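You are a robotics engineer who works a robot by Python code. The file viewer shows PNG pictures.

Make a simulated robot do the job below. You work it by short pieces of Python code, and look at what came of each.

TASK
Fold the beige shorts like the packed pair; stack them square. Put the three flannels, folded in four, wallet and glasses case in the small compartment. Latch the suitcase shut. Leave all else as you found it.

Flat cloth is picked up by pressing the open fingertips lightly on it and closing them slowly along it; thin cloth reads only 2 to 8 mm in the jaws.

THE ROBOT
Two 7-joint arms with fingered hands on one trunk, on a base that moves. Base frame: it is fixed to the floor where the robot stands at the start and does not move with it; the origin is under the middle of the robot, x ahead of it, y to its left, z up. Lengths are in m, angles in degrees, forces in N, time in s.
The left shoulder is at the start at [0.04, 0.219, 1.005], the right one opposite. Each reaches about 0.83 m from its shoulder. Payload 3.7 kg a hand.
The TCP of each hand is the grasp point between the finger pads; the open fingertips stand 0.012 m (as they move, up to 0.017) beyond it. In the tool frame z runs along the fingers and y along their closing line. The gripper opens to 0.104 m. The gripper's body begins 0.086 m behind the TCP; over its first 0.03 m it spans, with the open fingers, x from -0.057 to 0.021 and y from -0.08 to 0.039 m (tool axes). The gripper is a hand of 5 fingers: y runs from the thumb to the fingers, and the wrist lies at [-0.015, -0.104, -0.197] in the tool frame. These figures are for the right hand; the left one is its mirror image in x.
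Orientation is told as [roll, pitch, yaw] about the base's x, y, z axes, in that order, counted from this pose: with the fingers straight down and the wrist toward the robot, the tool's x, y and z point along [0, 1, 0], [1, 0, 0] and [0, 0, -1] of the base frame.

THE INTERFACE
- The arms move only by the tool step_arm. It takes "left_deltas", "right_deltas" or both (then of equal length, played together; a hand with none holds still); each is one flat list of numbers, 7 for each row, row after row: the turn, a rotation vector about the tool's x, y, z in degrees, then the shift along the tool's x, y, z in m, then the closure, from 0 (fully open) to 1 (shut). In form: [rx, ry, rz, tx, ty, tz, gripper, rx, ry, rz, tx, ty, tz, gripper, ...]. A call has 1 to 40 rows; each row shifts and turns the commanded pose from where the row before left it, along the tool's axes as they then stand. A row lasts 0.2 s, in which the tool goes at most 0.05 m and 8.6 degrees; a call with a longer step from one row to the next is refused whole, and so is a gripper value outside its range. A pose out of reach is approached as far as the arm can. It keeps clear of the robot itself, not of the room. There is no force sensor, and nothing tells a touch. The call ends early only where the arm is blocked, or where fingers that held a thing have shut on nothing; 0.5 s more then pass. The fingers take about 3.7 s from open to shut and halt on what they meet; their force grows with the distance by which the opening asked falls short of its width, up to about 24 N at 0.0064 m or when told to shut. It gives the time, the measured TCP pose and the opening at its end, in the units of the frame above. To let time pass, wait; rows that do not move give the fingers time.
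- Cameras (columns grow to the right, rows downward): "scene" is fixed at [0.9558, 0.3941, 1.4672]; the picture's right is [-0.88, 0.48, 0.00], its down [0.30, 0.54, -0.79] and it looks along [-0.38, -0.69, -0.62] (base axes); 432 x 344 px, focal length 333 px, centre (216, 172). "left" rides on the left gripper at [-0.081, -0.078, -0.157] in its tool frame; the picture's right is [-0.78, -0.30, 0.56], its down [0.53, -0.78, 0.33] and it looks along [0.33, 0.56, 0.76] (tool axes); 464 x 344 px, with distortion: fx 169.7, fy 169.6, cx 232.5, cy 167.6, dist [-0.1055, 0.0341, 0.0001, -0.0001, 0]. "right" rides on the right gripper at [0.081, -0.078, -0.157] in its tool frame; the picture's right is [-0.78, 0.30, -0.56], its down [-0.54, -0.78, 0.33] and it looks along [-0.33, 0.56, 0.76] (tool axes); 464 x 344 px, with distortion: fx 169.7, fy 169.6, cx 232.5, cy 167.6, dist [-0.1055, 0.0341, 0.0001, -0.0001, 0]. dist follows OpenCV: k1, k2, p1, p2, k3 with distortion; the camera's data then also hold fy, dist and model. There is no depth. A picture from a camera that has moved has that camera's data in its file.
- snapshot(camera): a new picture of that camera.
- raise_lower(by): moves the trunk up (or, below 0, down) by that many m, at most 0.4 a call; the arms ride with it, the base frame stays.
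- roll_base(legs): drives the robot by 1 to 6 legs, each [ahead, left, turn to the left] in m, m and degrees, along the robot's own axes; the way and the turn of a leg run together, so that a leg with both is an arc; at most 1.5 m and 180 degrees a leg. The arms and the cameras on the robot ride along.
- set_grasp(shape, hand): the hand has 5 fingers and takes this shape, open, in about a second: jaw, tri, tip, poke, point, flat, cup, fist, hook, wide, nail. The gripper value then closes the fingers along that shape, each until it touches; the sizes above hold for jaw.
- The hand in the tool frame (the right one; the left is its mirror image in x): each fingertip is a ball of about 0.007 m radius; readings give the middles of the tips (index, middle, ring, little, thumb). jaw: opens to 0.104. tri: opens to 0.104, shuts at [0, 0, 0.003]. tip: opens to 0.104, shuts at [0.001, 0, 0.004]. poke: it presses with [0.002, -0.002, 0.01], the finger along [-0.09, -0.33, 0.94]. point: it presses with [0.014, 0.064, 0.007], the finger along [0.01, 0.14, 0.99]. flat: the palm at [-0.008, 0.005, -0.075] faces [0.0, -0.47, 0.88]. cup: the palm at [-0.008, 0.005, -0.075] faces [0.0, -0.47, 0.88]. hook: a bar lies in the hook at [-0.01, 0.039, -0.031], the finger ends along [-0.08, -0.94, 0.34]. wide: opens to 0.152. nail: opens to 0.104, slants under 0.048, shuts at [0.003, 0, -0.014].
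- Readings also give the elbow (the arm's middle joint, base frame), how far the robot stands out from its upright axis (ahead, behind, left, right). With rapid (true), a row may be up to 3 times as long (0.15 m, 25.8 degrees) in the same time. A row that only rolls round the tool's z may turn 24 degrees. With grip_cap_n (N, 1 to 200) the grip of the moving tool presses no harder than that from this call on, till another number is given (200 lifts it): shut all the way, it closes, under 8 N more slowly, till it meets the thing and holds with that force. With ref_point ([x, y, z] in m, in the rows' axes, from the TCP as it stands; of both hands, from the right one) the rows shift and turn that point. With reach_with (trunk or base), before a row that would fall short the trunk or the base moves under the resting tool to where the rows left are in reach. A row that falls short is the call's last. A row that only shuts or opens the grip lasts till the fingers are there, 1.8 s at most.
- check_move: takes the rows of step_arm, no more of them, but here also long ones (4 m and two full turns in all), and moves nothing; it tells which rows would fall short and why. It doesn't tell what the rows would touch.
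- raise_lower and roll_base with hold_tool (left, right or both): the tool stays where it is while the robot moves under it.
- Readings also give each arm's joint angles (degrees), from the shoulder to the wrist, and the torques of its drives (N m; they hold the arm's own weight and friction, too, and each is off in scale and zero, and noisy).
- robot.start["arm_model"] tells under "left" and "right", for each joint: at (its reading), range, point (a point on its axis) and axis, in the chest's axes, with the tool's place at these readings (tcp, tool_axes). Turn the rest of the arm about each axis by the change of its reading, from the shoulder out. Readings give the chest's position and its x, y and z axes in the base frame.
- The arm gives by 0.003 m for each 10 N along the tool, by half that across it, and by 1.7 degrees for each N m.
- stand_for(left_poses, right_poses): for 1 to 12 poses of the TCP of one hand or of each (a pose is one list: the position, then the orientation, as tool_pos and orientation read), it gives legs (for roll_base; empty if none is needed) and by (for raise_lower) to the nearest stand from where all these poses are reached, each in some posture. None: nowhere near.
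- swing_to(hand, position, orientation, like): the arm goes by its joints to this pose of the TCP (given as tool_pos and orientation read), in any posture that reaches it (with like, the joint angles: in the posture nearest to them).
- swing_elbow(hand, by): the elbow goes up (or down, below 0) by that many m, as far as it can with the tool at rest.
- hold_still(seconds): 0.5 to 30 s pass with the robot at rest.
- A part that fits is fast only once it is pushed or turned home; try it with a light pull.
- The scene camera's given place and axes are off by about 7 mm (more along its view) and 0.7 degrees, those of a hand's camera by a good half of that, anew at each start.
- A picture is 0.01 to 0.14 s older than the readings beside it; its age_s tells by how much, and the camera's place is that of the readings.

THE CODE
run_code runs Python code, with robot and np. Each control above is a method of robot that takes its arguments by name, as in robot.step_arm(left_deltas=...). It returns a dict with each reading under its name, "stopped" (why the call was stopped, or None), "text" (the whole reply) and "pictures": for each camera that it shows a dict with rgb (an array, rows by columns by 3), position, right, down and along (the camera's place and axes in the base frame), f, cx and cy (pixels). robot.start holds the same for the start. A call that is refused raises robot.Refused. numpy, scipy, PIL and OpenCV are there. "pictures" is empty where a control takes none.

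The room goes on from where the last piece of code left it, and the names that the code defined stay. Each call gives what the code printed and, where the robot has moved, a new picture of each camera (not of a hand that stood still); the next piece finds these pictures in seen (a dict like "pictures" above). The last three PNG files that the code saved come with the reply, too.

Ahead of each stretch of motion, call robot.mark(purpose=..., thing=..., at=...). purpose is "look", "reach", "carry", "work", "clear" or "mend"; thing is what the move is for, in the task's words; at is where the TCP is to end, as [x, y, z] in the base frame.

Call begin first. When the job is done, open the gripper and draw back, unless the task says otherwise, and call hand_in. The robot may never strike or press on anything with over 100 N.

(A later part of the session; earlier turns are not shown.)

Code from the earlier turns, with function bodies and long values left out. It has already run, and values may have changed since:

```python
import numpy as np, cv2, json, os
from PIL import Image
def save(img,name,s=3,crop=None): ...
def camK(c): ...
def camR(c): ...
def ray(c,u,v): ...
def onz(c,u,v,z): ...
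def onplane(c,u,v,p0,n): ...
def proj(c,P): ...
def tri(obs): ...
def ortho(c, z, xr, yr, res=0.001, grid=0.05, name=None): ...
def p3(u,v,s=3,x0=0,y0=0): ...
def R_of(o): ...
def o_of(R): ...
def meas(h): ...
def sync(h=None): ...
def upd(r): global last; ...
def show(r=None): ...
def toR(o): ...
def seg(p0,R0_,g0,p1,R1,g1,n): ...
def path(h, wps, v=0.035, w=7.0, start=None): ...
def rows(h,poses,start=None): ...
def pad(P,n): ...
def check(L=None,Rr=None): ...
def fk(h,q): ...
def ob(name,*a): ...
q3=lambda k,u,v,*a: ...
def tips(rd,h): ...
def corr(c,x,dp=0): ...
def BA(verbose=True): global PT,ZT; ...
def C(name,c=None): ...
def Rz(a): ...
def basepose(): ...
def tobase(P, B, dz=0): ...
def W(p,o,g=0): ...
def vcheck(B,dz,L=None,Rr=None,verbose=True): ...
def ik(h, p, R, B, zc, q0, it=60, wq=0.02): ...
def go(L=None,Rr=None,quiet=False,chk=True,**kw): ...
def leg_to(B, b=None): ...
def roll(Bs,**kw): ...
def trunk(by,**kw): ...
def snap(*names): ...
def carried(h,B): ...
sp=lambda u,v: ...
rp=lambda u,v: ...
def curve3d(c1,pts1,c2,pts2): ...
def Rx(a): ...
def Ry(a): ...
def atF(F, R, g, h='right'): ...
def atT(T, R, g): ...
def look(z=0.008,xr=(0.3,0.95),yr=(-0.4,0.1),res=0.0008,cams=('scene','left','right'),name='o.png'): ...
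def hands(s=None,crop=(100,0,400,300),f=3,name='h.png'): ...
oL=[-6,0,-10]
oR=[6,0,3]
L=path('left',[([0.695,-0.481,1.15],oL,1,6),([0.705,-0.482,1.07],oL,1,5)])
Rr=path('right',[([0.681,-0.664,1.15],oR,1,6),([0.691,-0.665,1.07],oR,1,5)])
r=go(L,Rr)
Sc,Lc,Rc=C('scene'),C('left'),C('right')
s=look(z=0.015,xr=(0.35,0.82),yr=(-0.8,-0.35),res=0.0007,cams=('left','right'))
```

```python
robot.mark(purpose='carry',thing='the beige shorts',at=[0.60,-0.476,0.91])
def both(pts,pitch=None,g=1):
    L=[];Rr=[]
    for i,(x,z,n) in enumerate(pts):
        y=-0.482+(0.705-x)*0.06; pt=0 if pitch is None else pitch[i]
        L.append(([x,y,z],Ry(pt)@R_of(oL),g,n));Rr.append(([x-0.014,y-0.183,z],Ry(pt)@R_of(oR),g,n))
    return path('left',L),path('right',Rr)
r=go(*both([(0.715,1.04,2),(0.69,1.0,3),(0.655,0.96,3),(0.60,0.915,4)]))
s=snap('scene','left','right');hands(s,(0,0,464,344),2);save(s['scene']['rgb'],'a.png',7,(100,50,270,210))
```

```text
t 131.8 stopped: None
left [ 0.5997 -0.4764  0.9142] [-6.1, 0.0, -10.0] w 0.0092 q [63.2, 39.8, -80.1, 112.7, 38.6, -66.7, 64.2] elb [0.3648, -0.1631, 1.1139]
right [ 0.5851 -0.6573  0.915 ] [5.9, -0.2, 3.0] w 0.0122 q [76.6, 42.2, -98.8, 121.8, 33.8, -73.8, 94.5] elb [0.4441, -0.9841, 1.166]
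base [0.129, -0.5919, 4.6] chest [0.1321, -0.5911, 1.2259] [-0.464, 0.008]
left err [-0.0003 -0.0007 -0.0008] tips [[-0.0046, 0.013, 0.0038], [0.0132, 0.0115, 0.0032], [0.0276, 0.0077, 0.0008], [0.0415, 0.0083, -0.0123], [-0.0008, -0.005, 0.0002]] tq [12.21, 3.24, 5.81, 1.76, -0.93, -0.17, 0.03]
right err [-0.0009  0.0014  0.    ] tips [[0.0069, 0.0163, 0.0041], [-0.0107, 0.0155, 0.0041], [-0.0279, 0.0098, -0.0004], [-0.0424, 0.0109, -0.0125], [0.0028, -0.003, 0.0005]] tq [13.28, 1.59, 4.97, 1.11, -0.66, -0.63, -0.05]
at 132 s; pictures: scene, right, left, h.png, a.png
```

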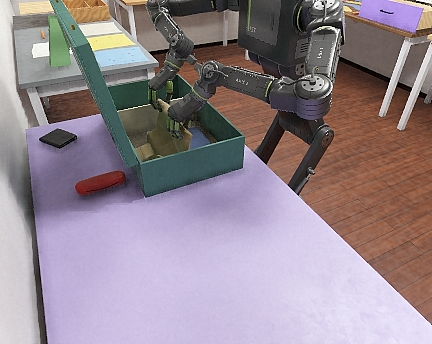

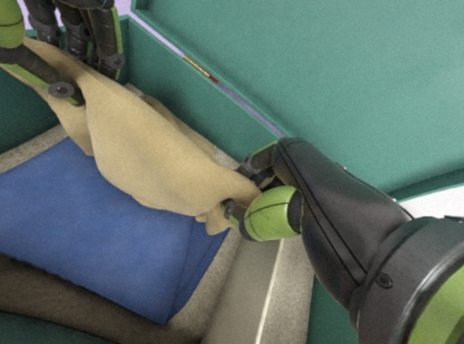

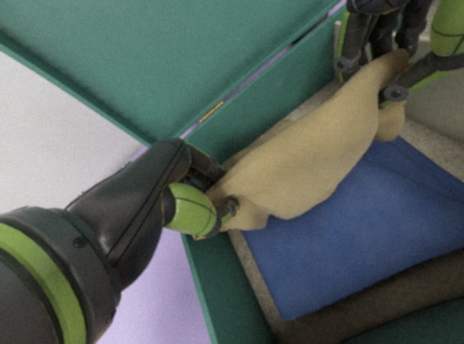

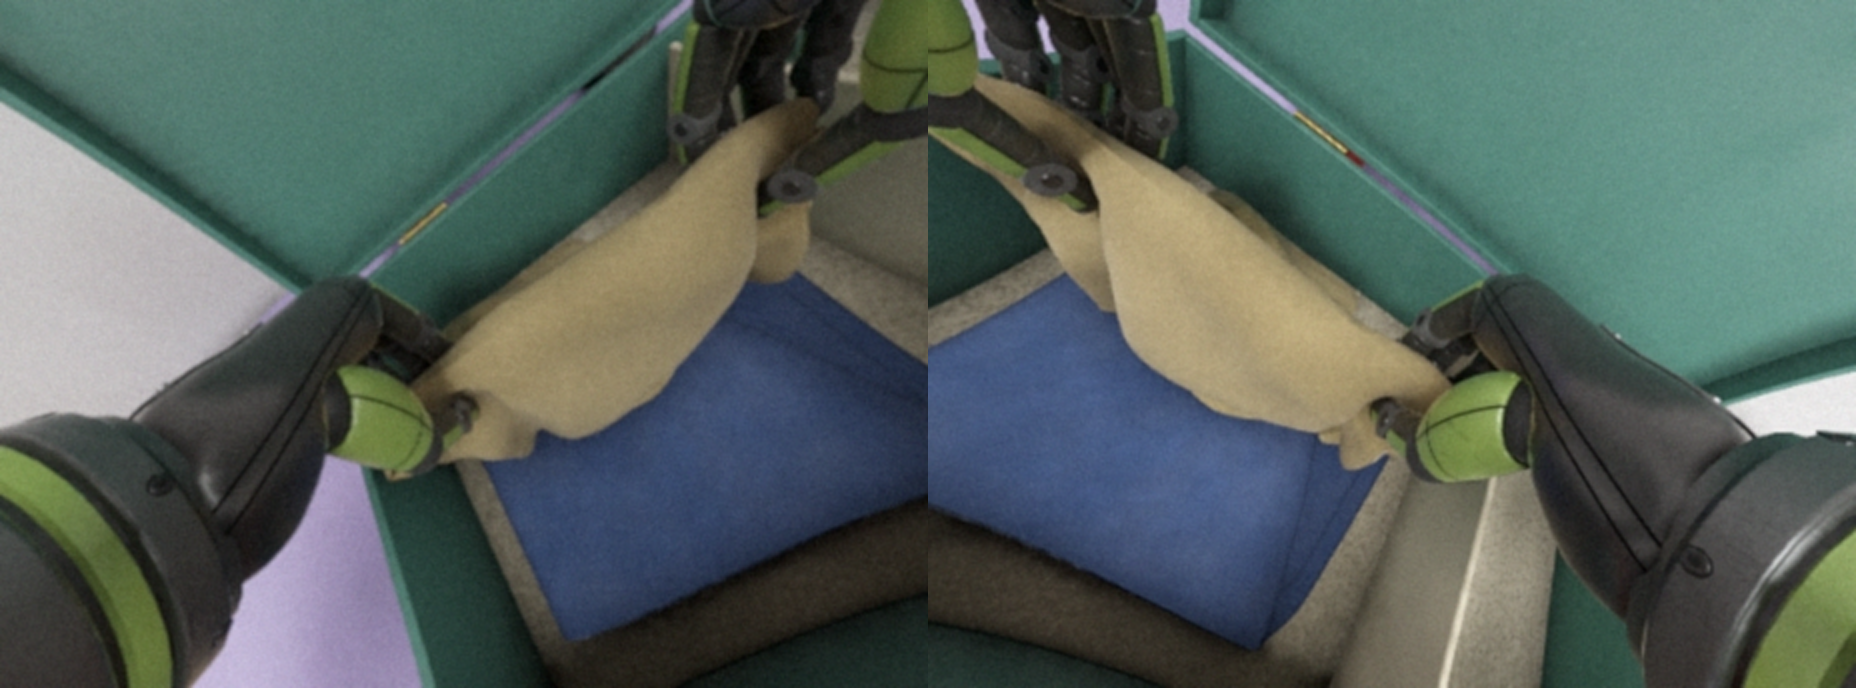

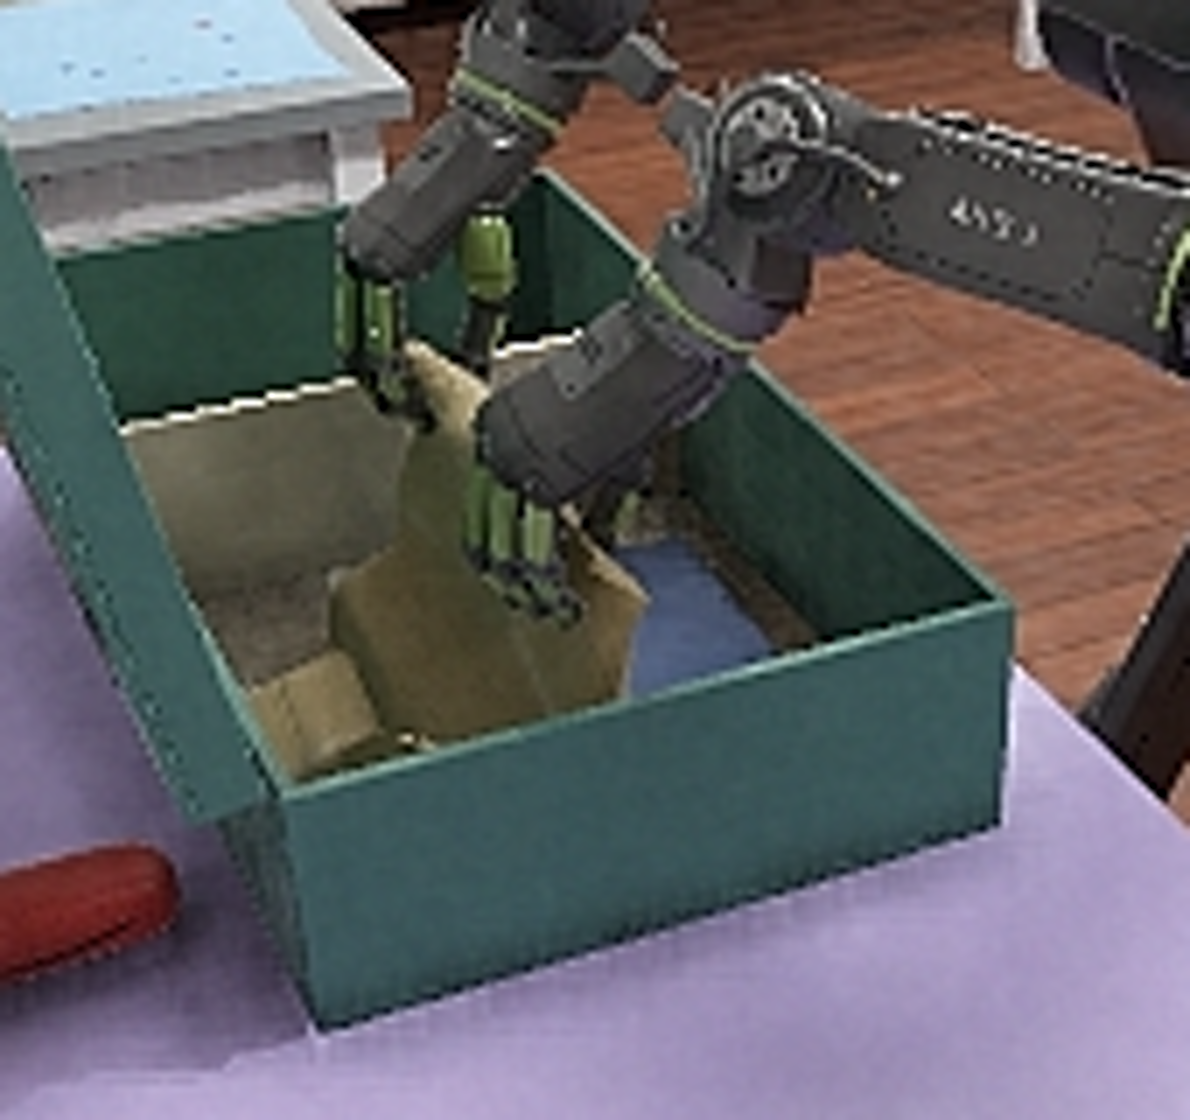

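```python
robot.mark(purpose='carry',thing='the beige shorts',at=[0.515,-0.471,0.86])
r=go(*both([(0.555,0.897,4),(0.515,0.86,4)]))
s=snap('scene','left','right');hands(s,(0,0,464,344),2);save(s['scene']['rgb'],'a.png',7,(100,50,270,210))
```

```text
t 133.9 stopped: None
left [ 0.514  -0.4711  0.8592] [-6.1, 0.0, -9.9] w 0.0092 q [52.2, 45.6, -85.1, 124.7, 22.4, -67.4, 74.1] elb [0.32, -0.1419, 1.084]
right [ 0.5003 -0.6519  0.8603] [5.9, -0.1, 3.0] w 0.0122 q [66.0, 40.3, -105.5, 130.5, 17.3, -82.0, 106.0] elb [0.4332, -0.977, 1.119]
base [0.129, -0.5919, 4.6] chest [0.1316, -0.5909, 1.2264] [-0.464, 0.008]
left err [-0.001  -0.0005 -0.0008] tips [[-0.0046, 0.013, 0.0038], [0.0132, 0.0115, 0.0032], [0.0276, 0.0077, 0.0008], [0.0415, 0.0083, -0.0123], [-0.0008, -0.005, 0.0002]] tq [10.33, 3.72, 4.89, 2.37, -0.91, -0.24, 0.08]
right err [-0.0007  0.0017  0.0003] tips [[0.0069, 0.0163, 0.0041], [-0.0107, 0.0155, 0.0041], [-0.0279, 0.0098, -0.0004], [-0.0424, 0.0109, -0.0125], [0.0028, -0.003, 0.0005]] tq [11.02, 2.07, 3.82, 3.07, -0.59, -0.63, -0.07]
at 134 s; pictures: scene, right, left, h.png, a.png
```

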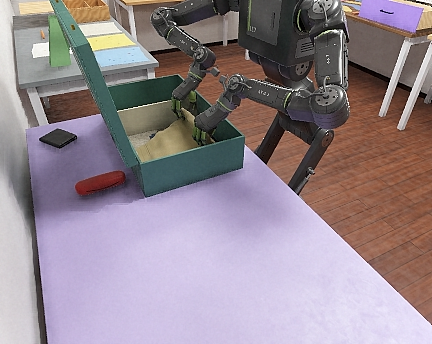

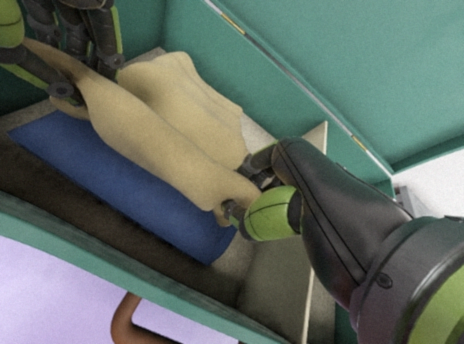

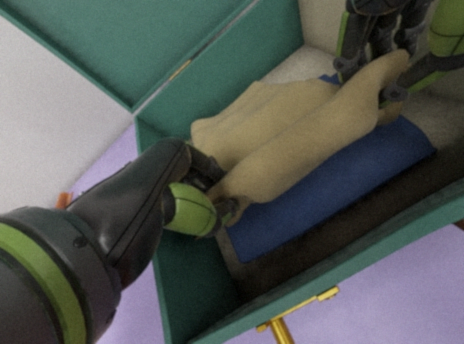

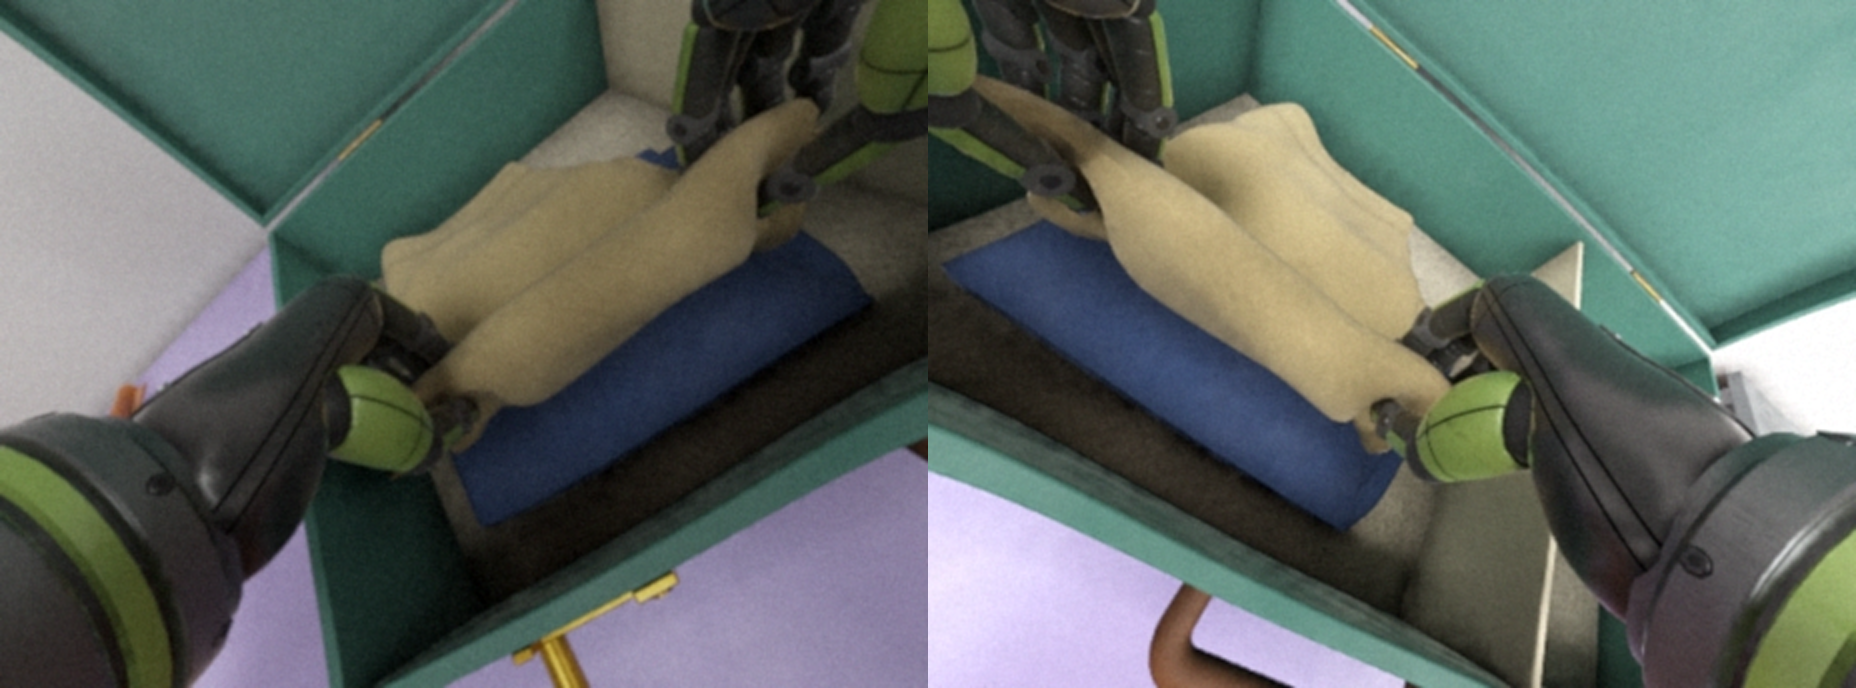

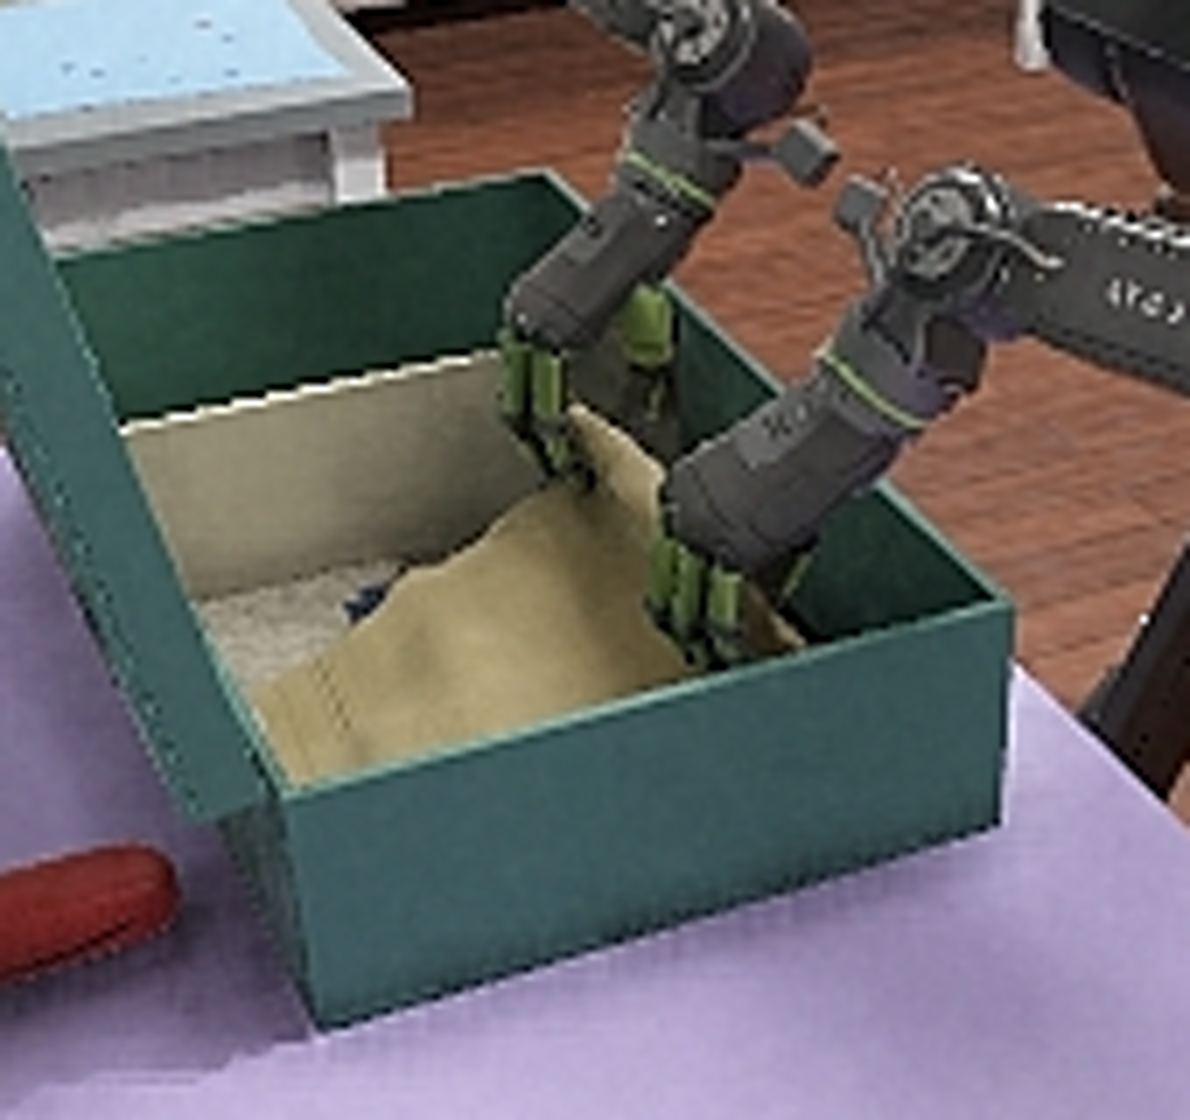

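```python
robot.mark(purpose='carry',thing='the beige shorts',at=[0.48,-0.469,0.812])
r=go(*both([(0.488,0.84,3),(0.480,0.812,3)],pitch=[5,10]))
s=look(z=0.025,xr=(0.35,0.82),yr=(-0.8,-0.35),res=0.0007);hands(s,(0,0,464,344),2);save(s['scene']['rgb'],'a.png',7,(100,50,270,210))
```

```text
t 135.7 stopped: None
left [ 0.4797 -0.4694  0.8129] [-8.0, 9.6, -10.4] w 0.0092 q [50.3, 45.2, -88.0, 120.6, 28.9, -64.5, 72.6] elb [0.3159, -0.1441, 1.0739]
right [ 0.4664 -0.6494  0.8134] [6.6, 9.6, 3.1] w 0.0116 q [62.4, 39.1, -107.0, 126.1, 22.5, -76.4, 106.0] elb [0.4281, -0.9719, 1.101]
base [0.129, -0.5919, 4.6] chest [0.1312, -0.5911, 1.2252] [-0.464, 0.008]
left err [-0.0003 -0.0009  0.0009] tips [[-0.0046, 0.013, 0.0038], [0.0116, 0.0123, 0.0024], [0.0276, 0.0077, 0.0008], [0.0415, 0.0083, -0.0123], [-0.0016, -0.0051, 0.0004]] tq [8.87, 4.41, 3.72, 2.48, -0.58, -0.54, 0.06]
right err [0.0004 0.0021 0.0014] tips [[0.006, 0.0151, 0.0041], [-0.0109, 0.014, 0.0048], [-0.0279, 0.0098, -0.0004], [-0.0424, 0.0109, -0.0125], [0.0026, -0.0039, 0.0]] tq [8.86, 2.28, 2.29, 2.24, 0.17, -0.71, -0.06]
at 136 s; pictures: scene, right, left, o.png, h.png, a.png
```

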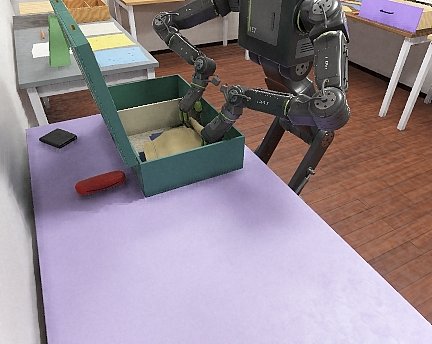

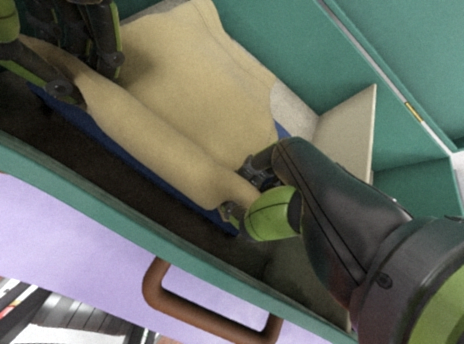

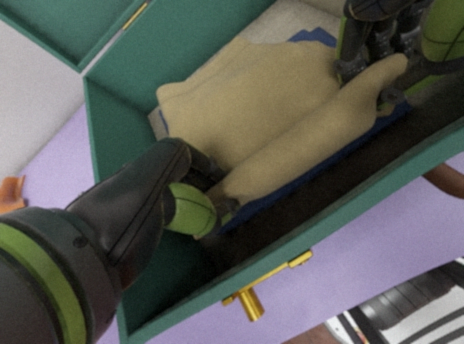

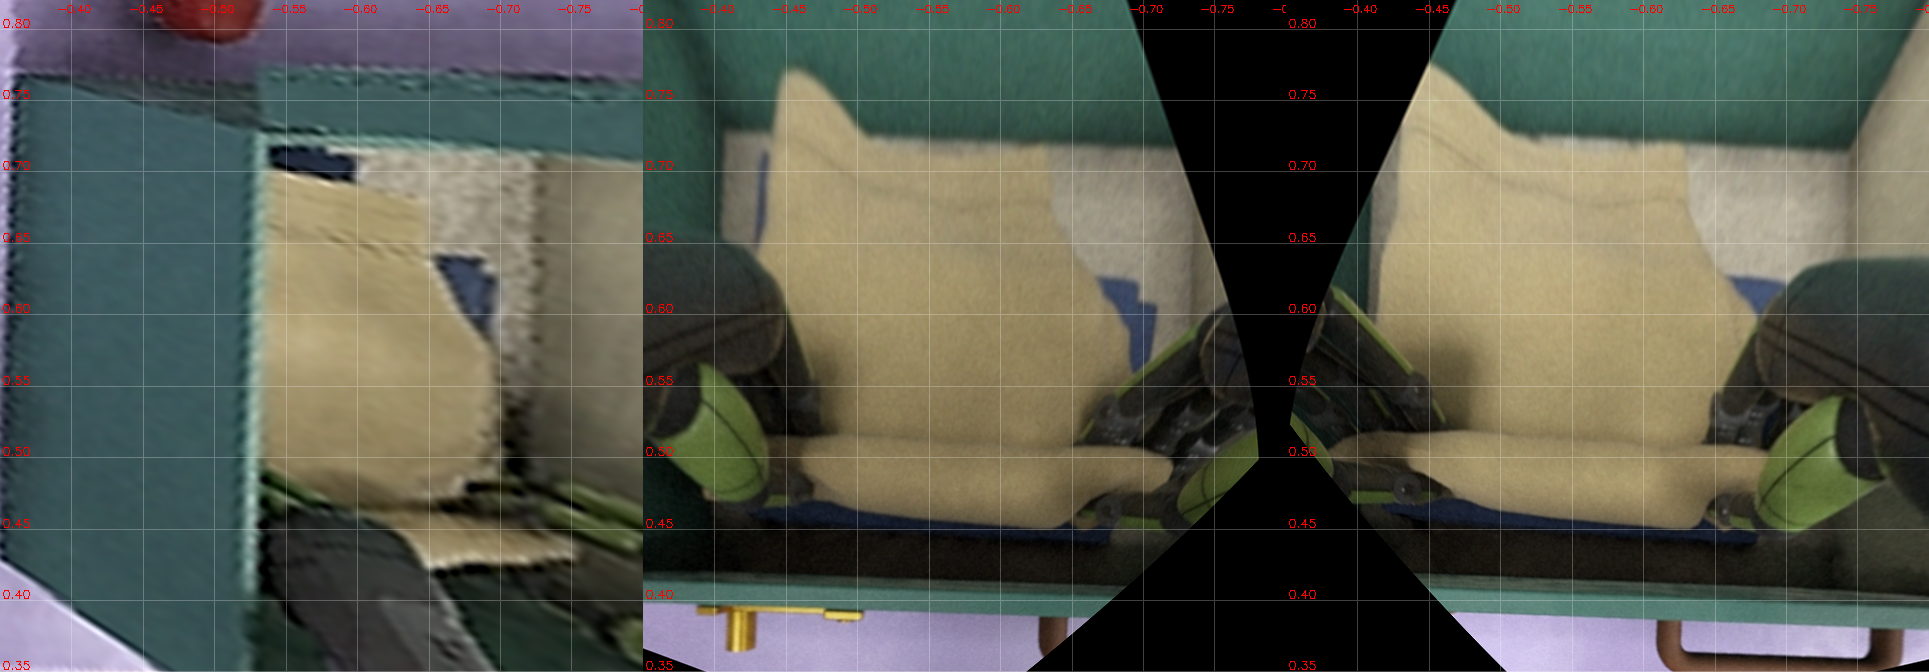

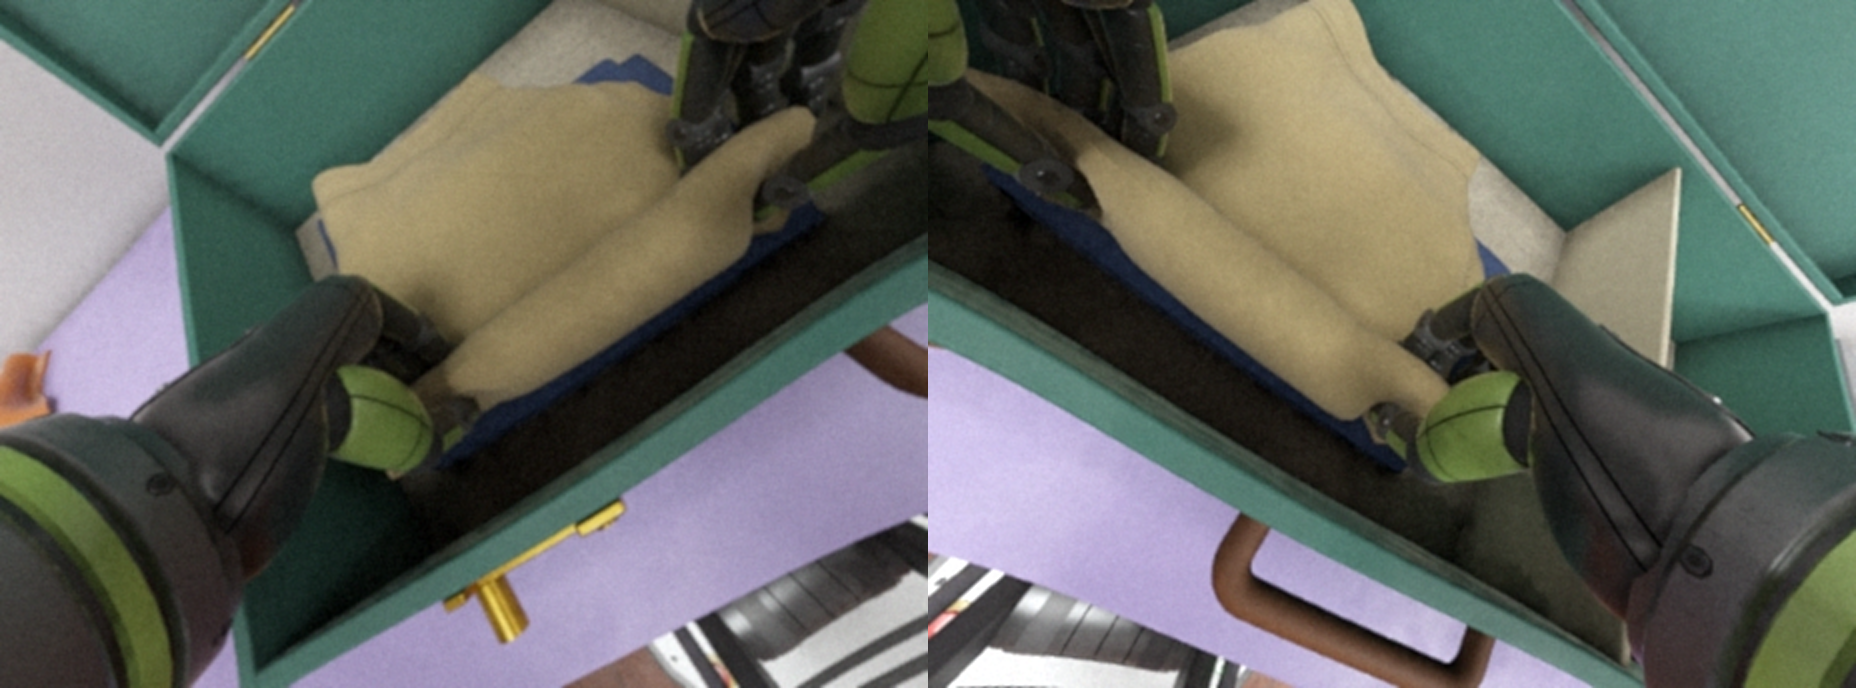

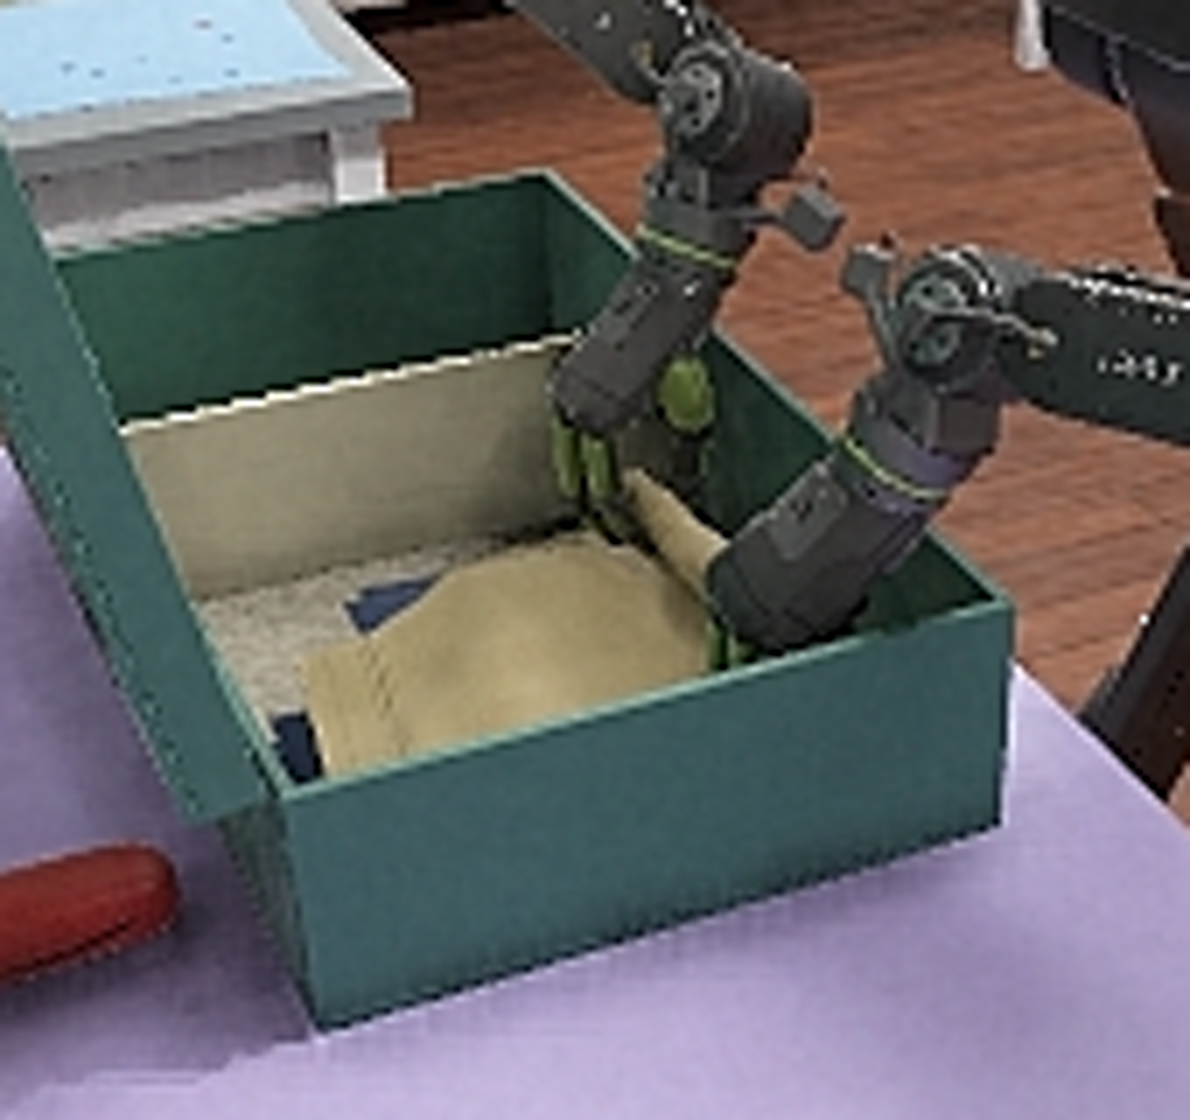

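```python
robot.mark(purpose='mend',thing='the beige shorts',at=[0.68,-0.495,0.93])
oR2=[-2,0,12]
def both2(pts):
    L=[];Rr=[]
    for x,z,dy,dzr,pt,n in pts:
        y=-0.482+(0.705-x)*0.06+dy
        L.append(([x,y,z],Ry(pt)@R_of(oL),1,n));Rr.append(([x-0.014,y-0.183,z+dzr],Ry(pt)@R_of(oR2),1,n))
    return path('left',L),path('right',Rr)
r=go(*both2([(0.53,0.88,0,0,3,3),(0.68,1.055,0,0,0,7),(0.718,1.055,0,0,0,3),(0.715,1.03,0,0,0,2),(0.69,0.995,0,0,0,3),(0.675,0.965,-0.01,-0.005,0,3),(0.68,0.93,-0.022,-0.012,0,3)]))
sA=snap('scene','left','right');hands(sA,(0,0,464,344),2);save(sA['scene']['rgb'],'a.png',7,(100,50,270,210))
Image.fromarray(np.hstack([ortho(C(k,sA[k]),0.79,(0.35,0.82),(-0.8,-0.35),0.0007) for k in ('left','right')])).save('o.png')
```

```text
t 141.0 stopped: None
left [ 0.679  -0.5032  0.9293] [-5.8, 0.0, -10.1] w 0.0092 q [68.6, 28.9, -78.8, 93.8, 45.2, -63.8, 55.8] elb [0.4069, -0.2121, 1.1239]
right [ 0.6657 -0.6846  0.9178] [-1.9, 0.0, 12.2] w 0.0109 q [81.6, 41.0, -99.7, 105.9, 42.9, -62.9, 71.4] elb [0.4519, -0.9779, 1.1859]
base [0.129, -0.5919, 4.6] chest [0.1334, -0.5915, 1.2248] [-0.464, 0.008]
left err [-0.001  -0.0007 -0.0007] tips [[-0.0046, 0.013, 0.0038], [0.0117, 0.0124, 0.0029], [0.0276, 0.0077, 0.0008], [0.0415, 0.0083, -0.0123], [-0.0016, -0.0051, 0.0004]] tq [16.47, 2.18, 6.62, 1.72, -0.92, 0.01, 0.08]
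right err [-0.0003  0.0009 -0.0002] tips [[0.0074, 0.0148, 0.004], [-0.0105, 0.014, 0.0036], [-0.028, 0.0097, -0.0002], [-0.0421, 0.0103, -0.0119], [0.0046, -0.0042, 0.0]] tq [15.26, 2.55, 5.16, 0.47, -0.81, -0.4, -0.07]
at 141 s; pictures: scene, right, left, h.png, a.png, o.png
```

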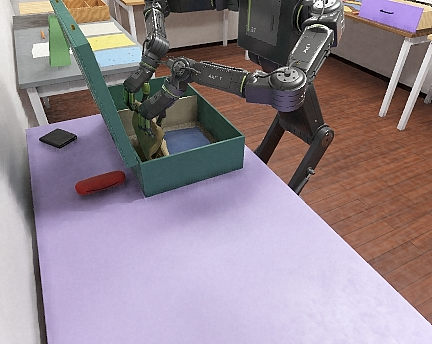

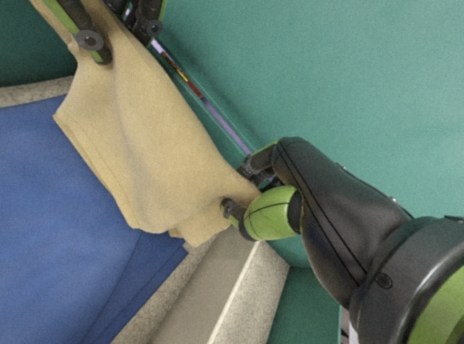

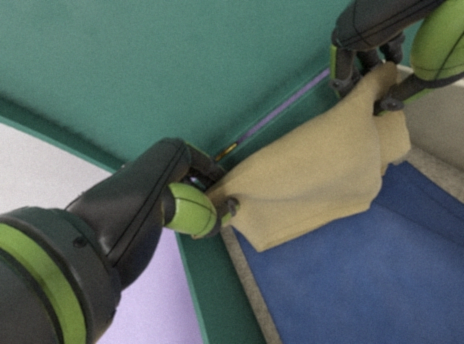

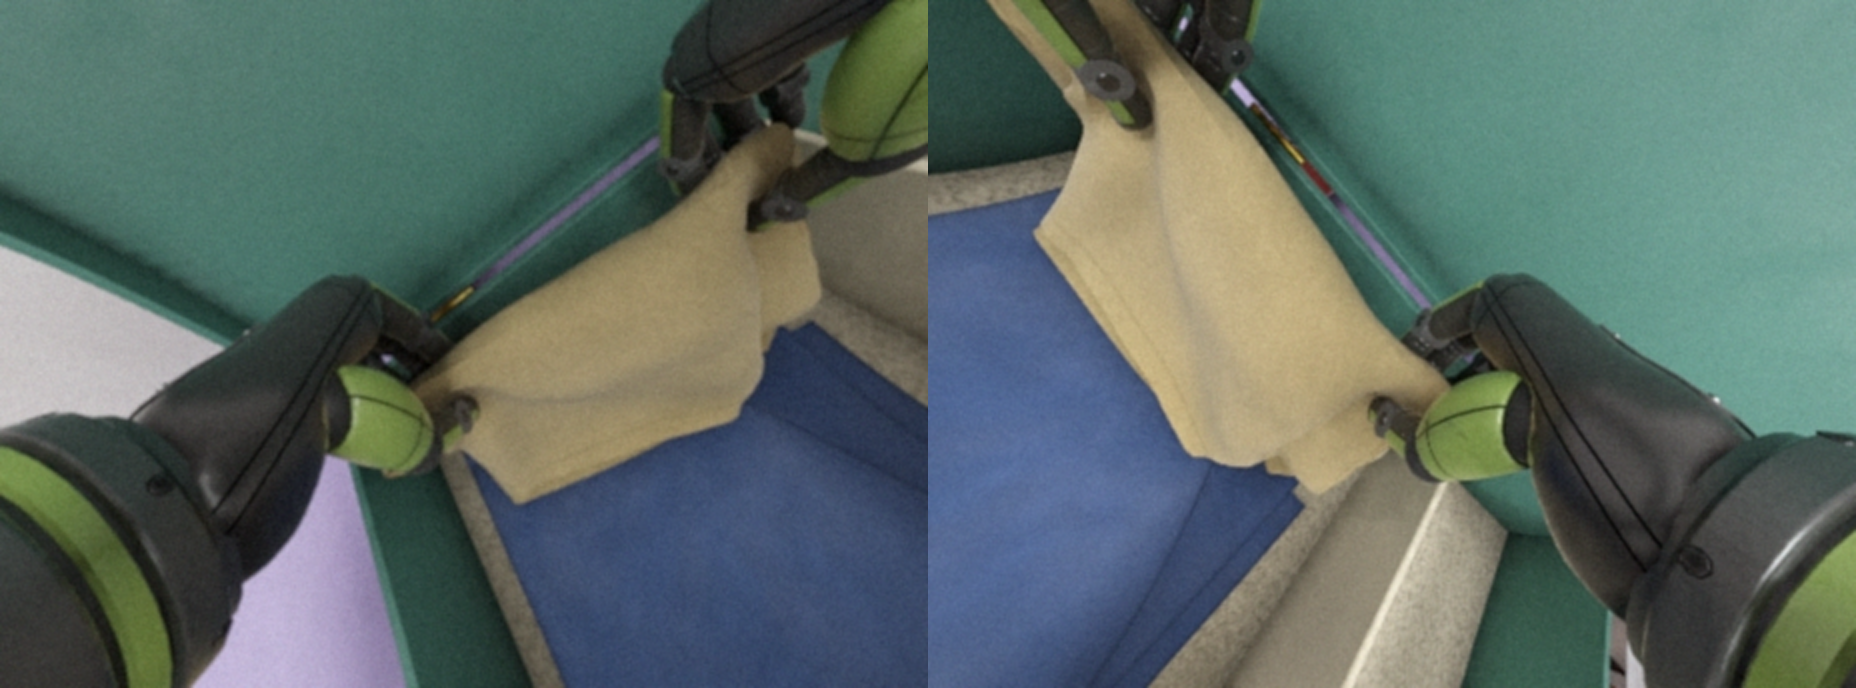

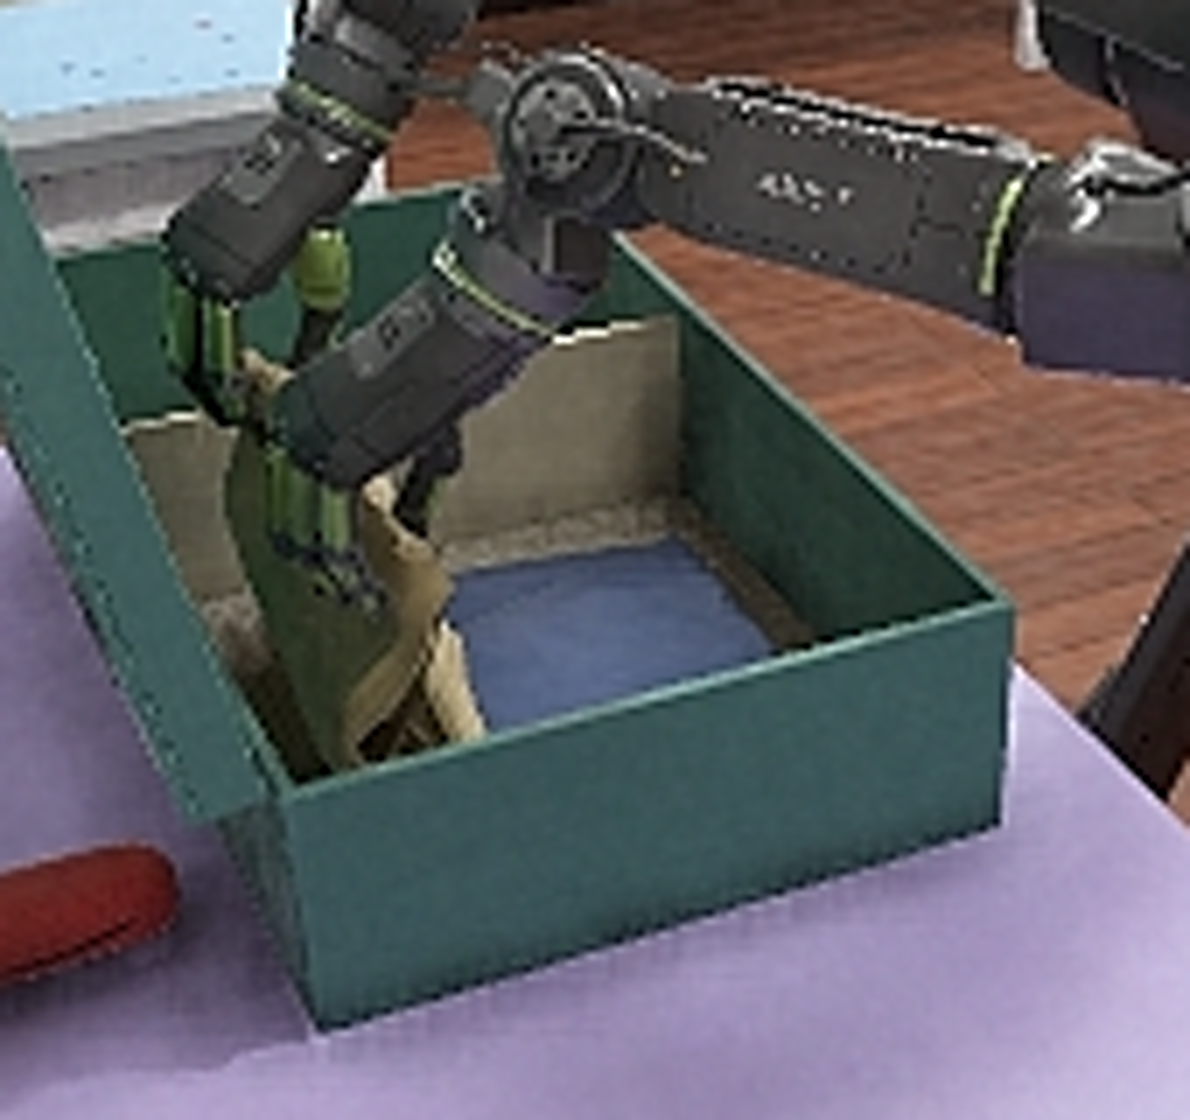

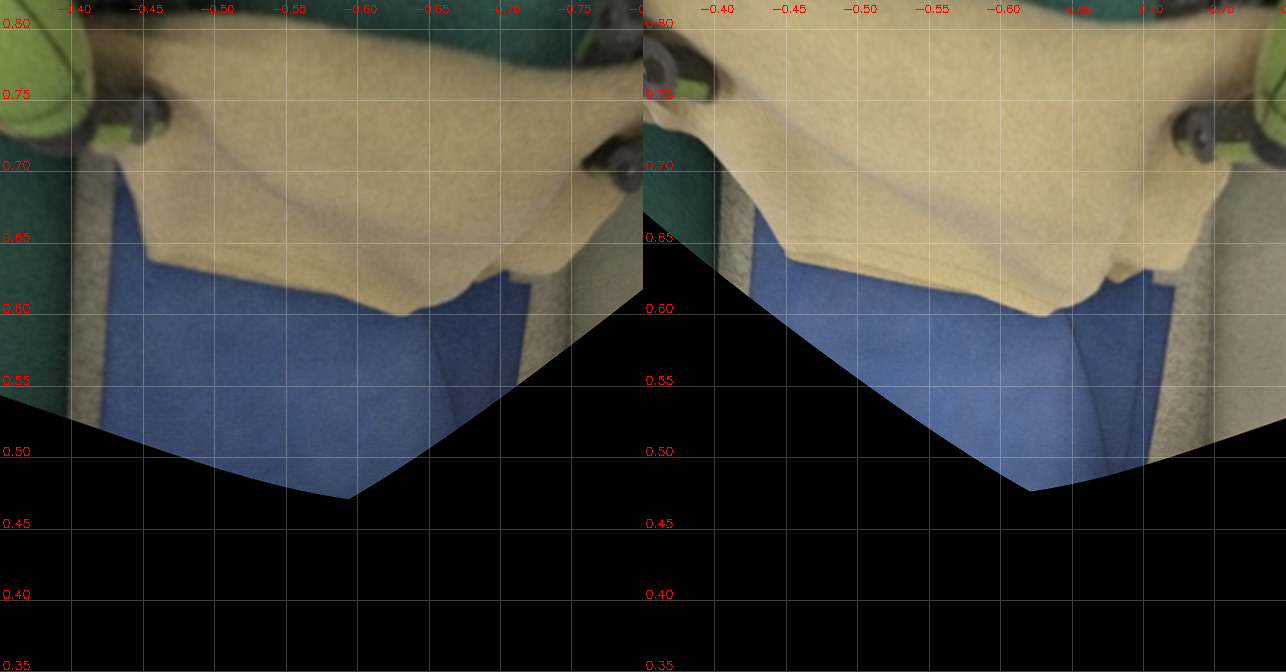

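```python
robot.mark(purpose='carry',thing='the beige shorts',at=[0.52,-0.471,0.87])
r=go(*both2([(0.63,0.937,-0.015,-0.012,0,4),(0.575,0.918,-0.005,-0.008,0,4),(0.525,0.875,0,-0.002,0,4)]))
sB=snap('scene','left','right');hands(sB,(0,0,464,344),2);save(sB['scene']['rgb'],'a.png',7,(100,50,270,210))
Image.fromarray(np.hstack([ortho(C(k,sB[k]),0.795,(0.35,0.82),(-0.8,-0.35),0.0007) for k in ('left','right')])).save('o.png')
```

```text
t 144.0 stopped: None
left [ 0.524  -0.4714  0.8754] [-5.9, -0.2, -10.0] w 0.0092 q [54.6, 45.3, -83.7, 124.9, 25.7, -68.8, 72.7] elb [0.327, -0.1431, 1.09]
right [ 0.5104 -0.6529  0.8731] [-1.9, 0.0, 12.1] w 0.0109 q [71.0, 38.4, -105.9, 129.8, 22.7, -82.5, 94.6] elb [0.446, -0.9671, 1.1359]
base [0.129, -0.5919, 4.6] chest [0.1316, -0.591, 1.2254] [-0.464, 0.008]
left err [-0.001  -0.0002  0.0004] tips [[-0.0046, 0.013, 0.0038], [0.0117, 0.0124, 0.0029], [0.0276, 0.0077, 0.0008], [0.0415, 0.0083, -0.0123], [-0.0016, -0.0051, 0.0004]] tq [10.41, 3.36, 5.36, 2.77, -0.96, -0.37, 0.01]
right err [-0.0006  0.0013  0.0001] tips [[0.0074, 0.0148, 0.004], [-0.0105, 0.014, 0.0036], [-0.028, 0.0097, -0.0002], [-0.0421, 0.0103, -0.0119], [0.0046, -0.0042, 0.0]] tq [11.36, 1.55, 3.84, 2.06, -0.62, -0.5, -0.12]
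at 144 s; pictures: scene, right, left, h.png, a.png, o.png
```

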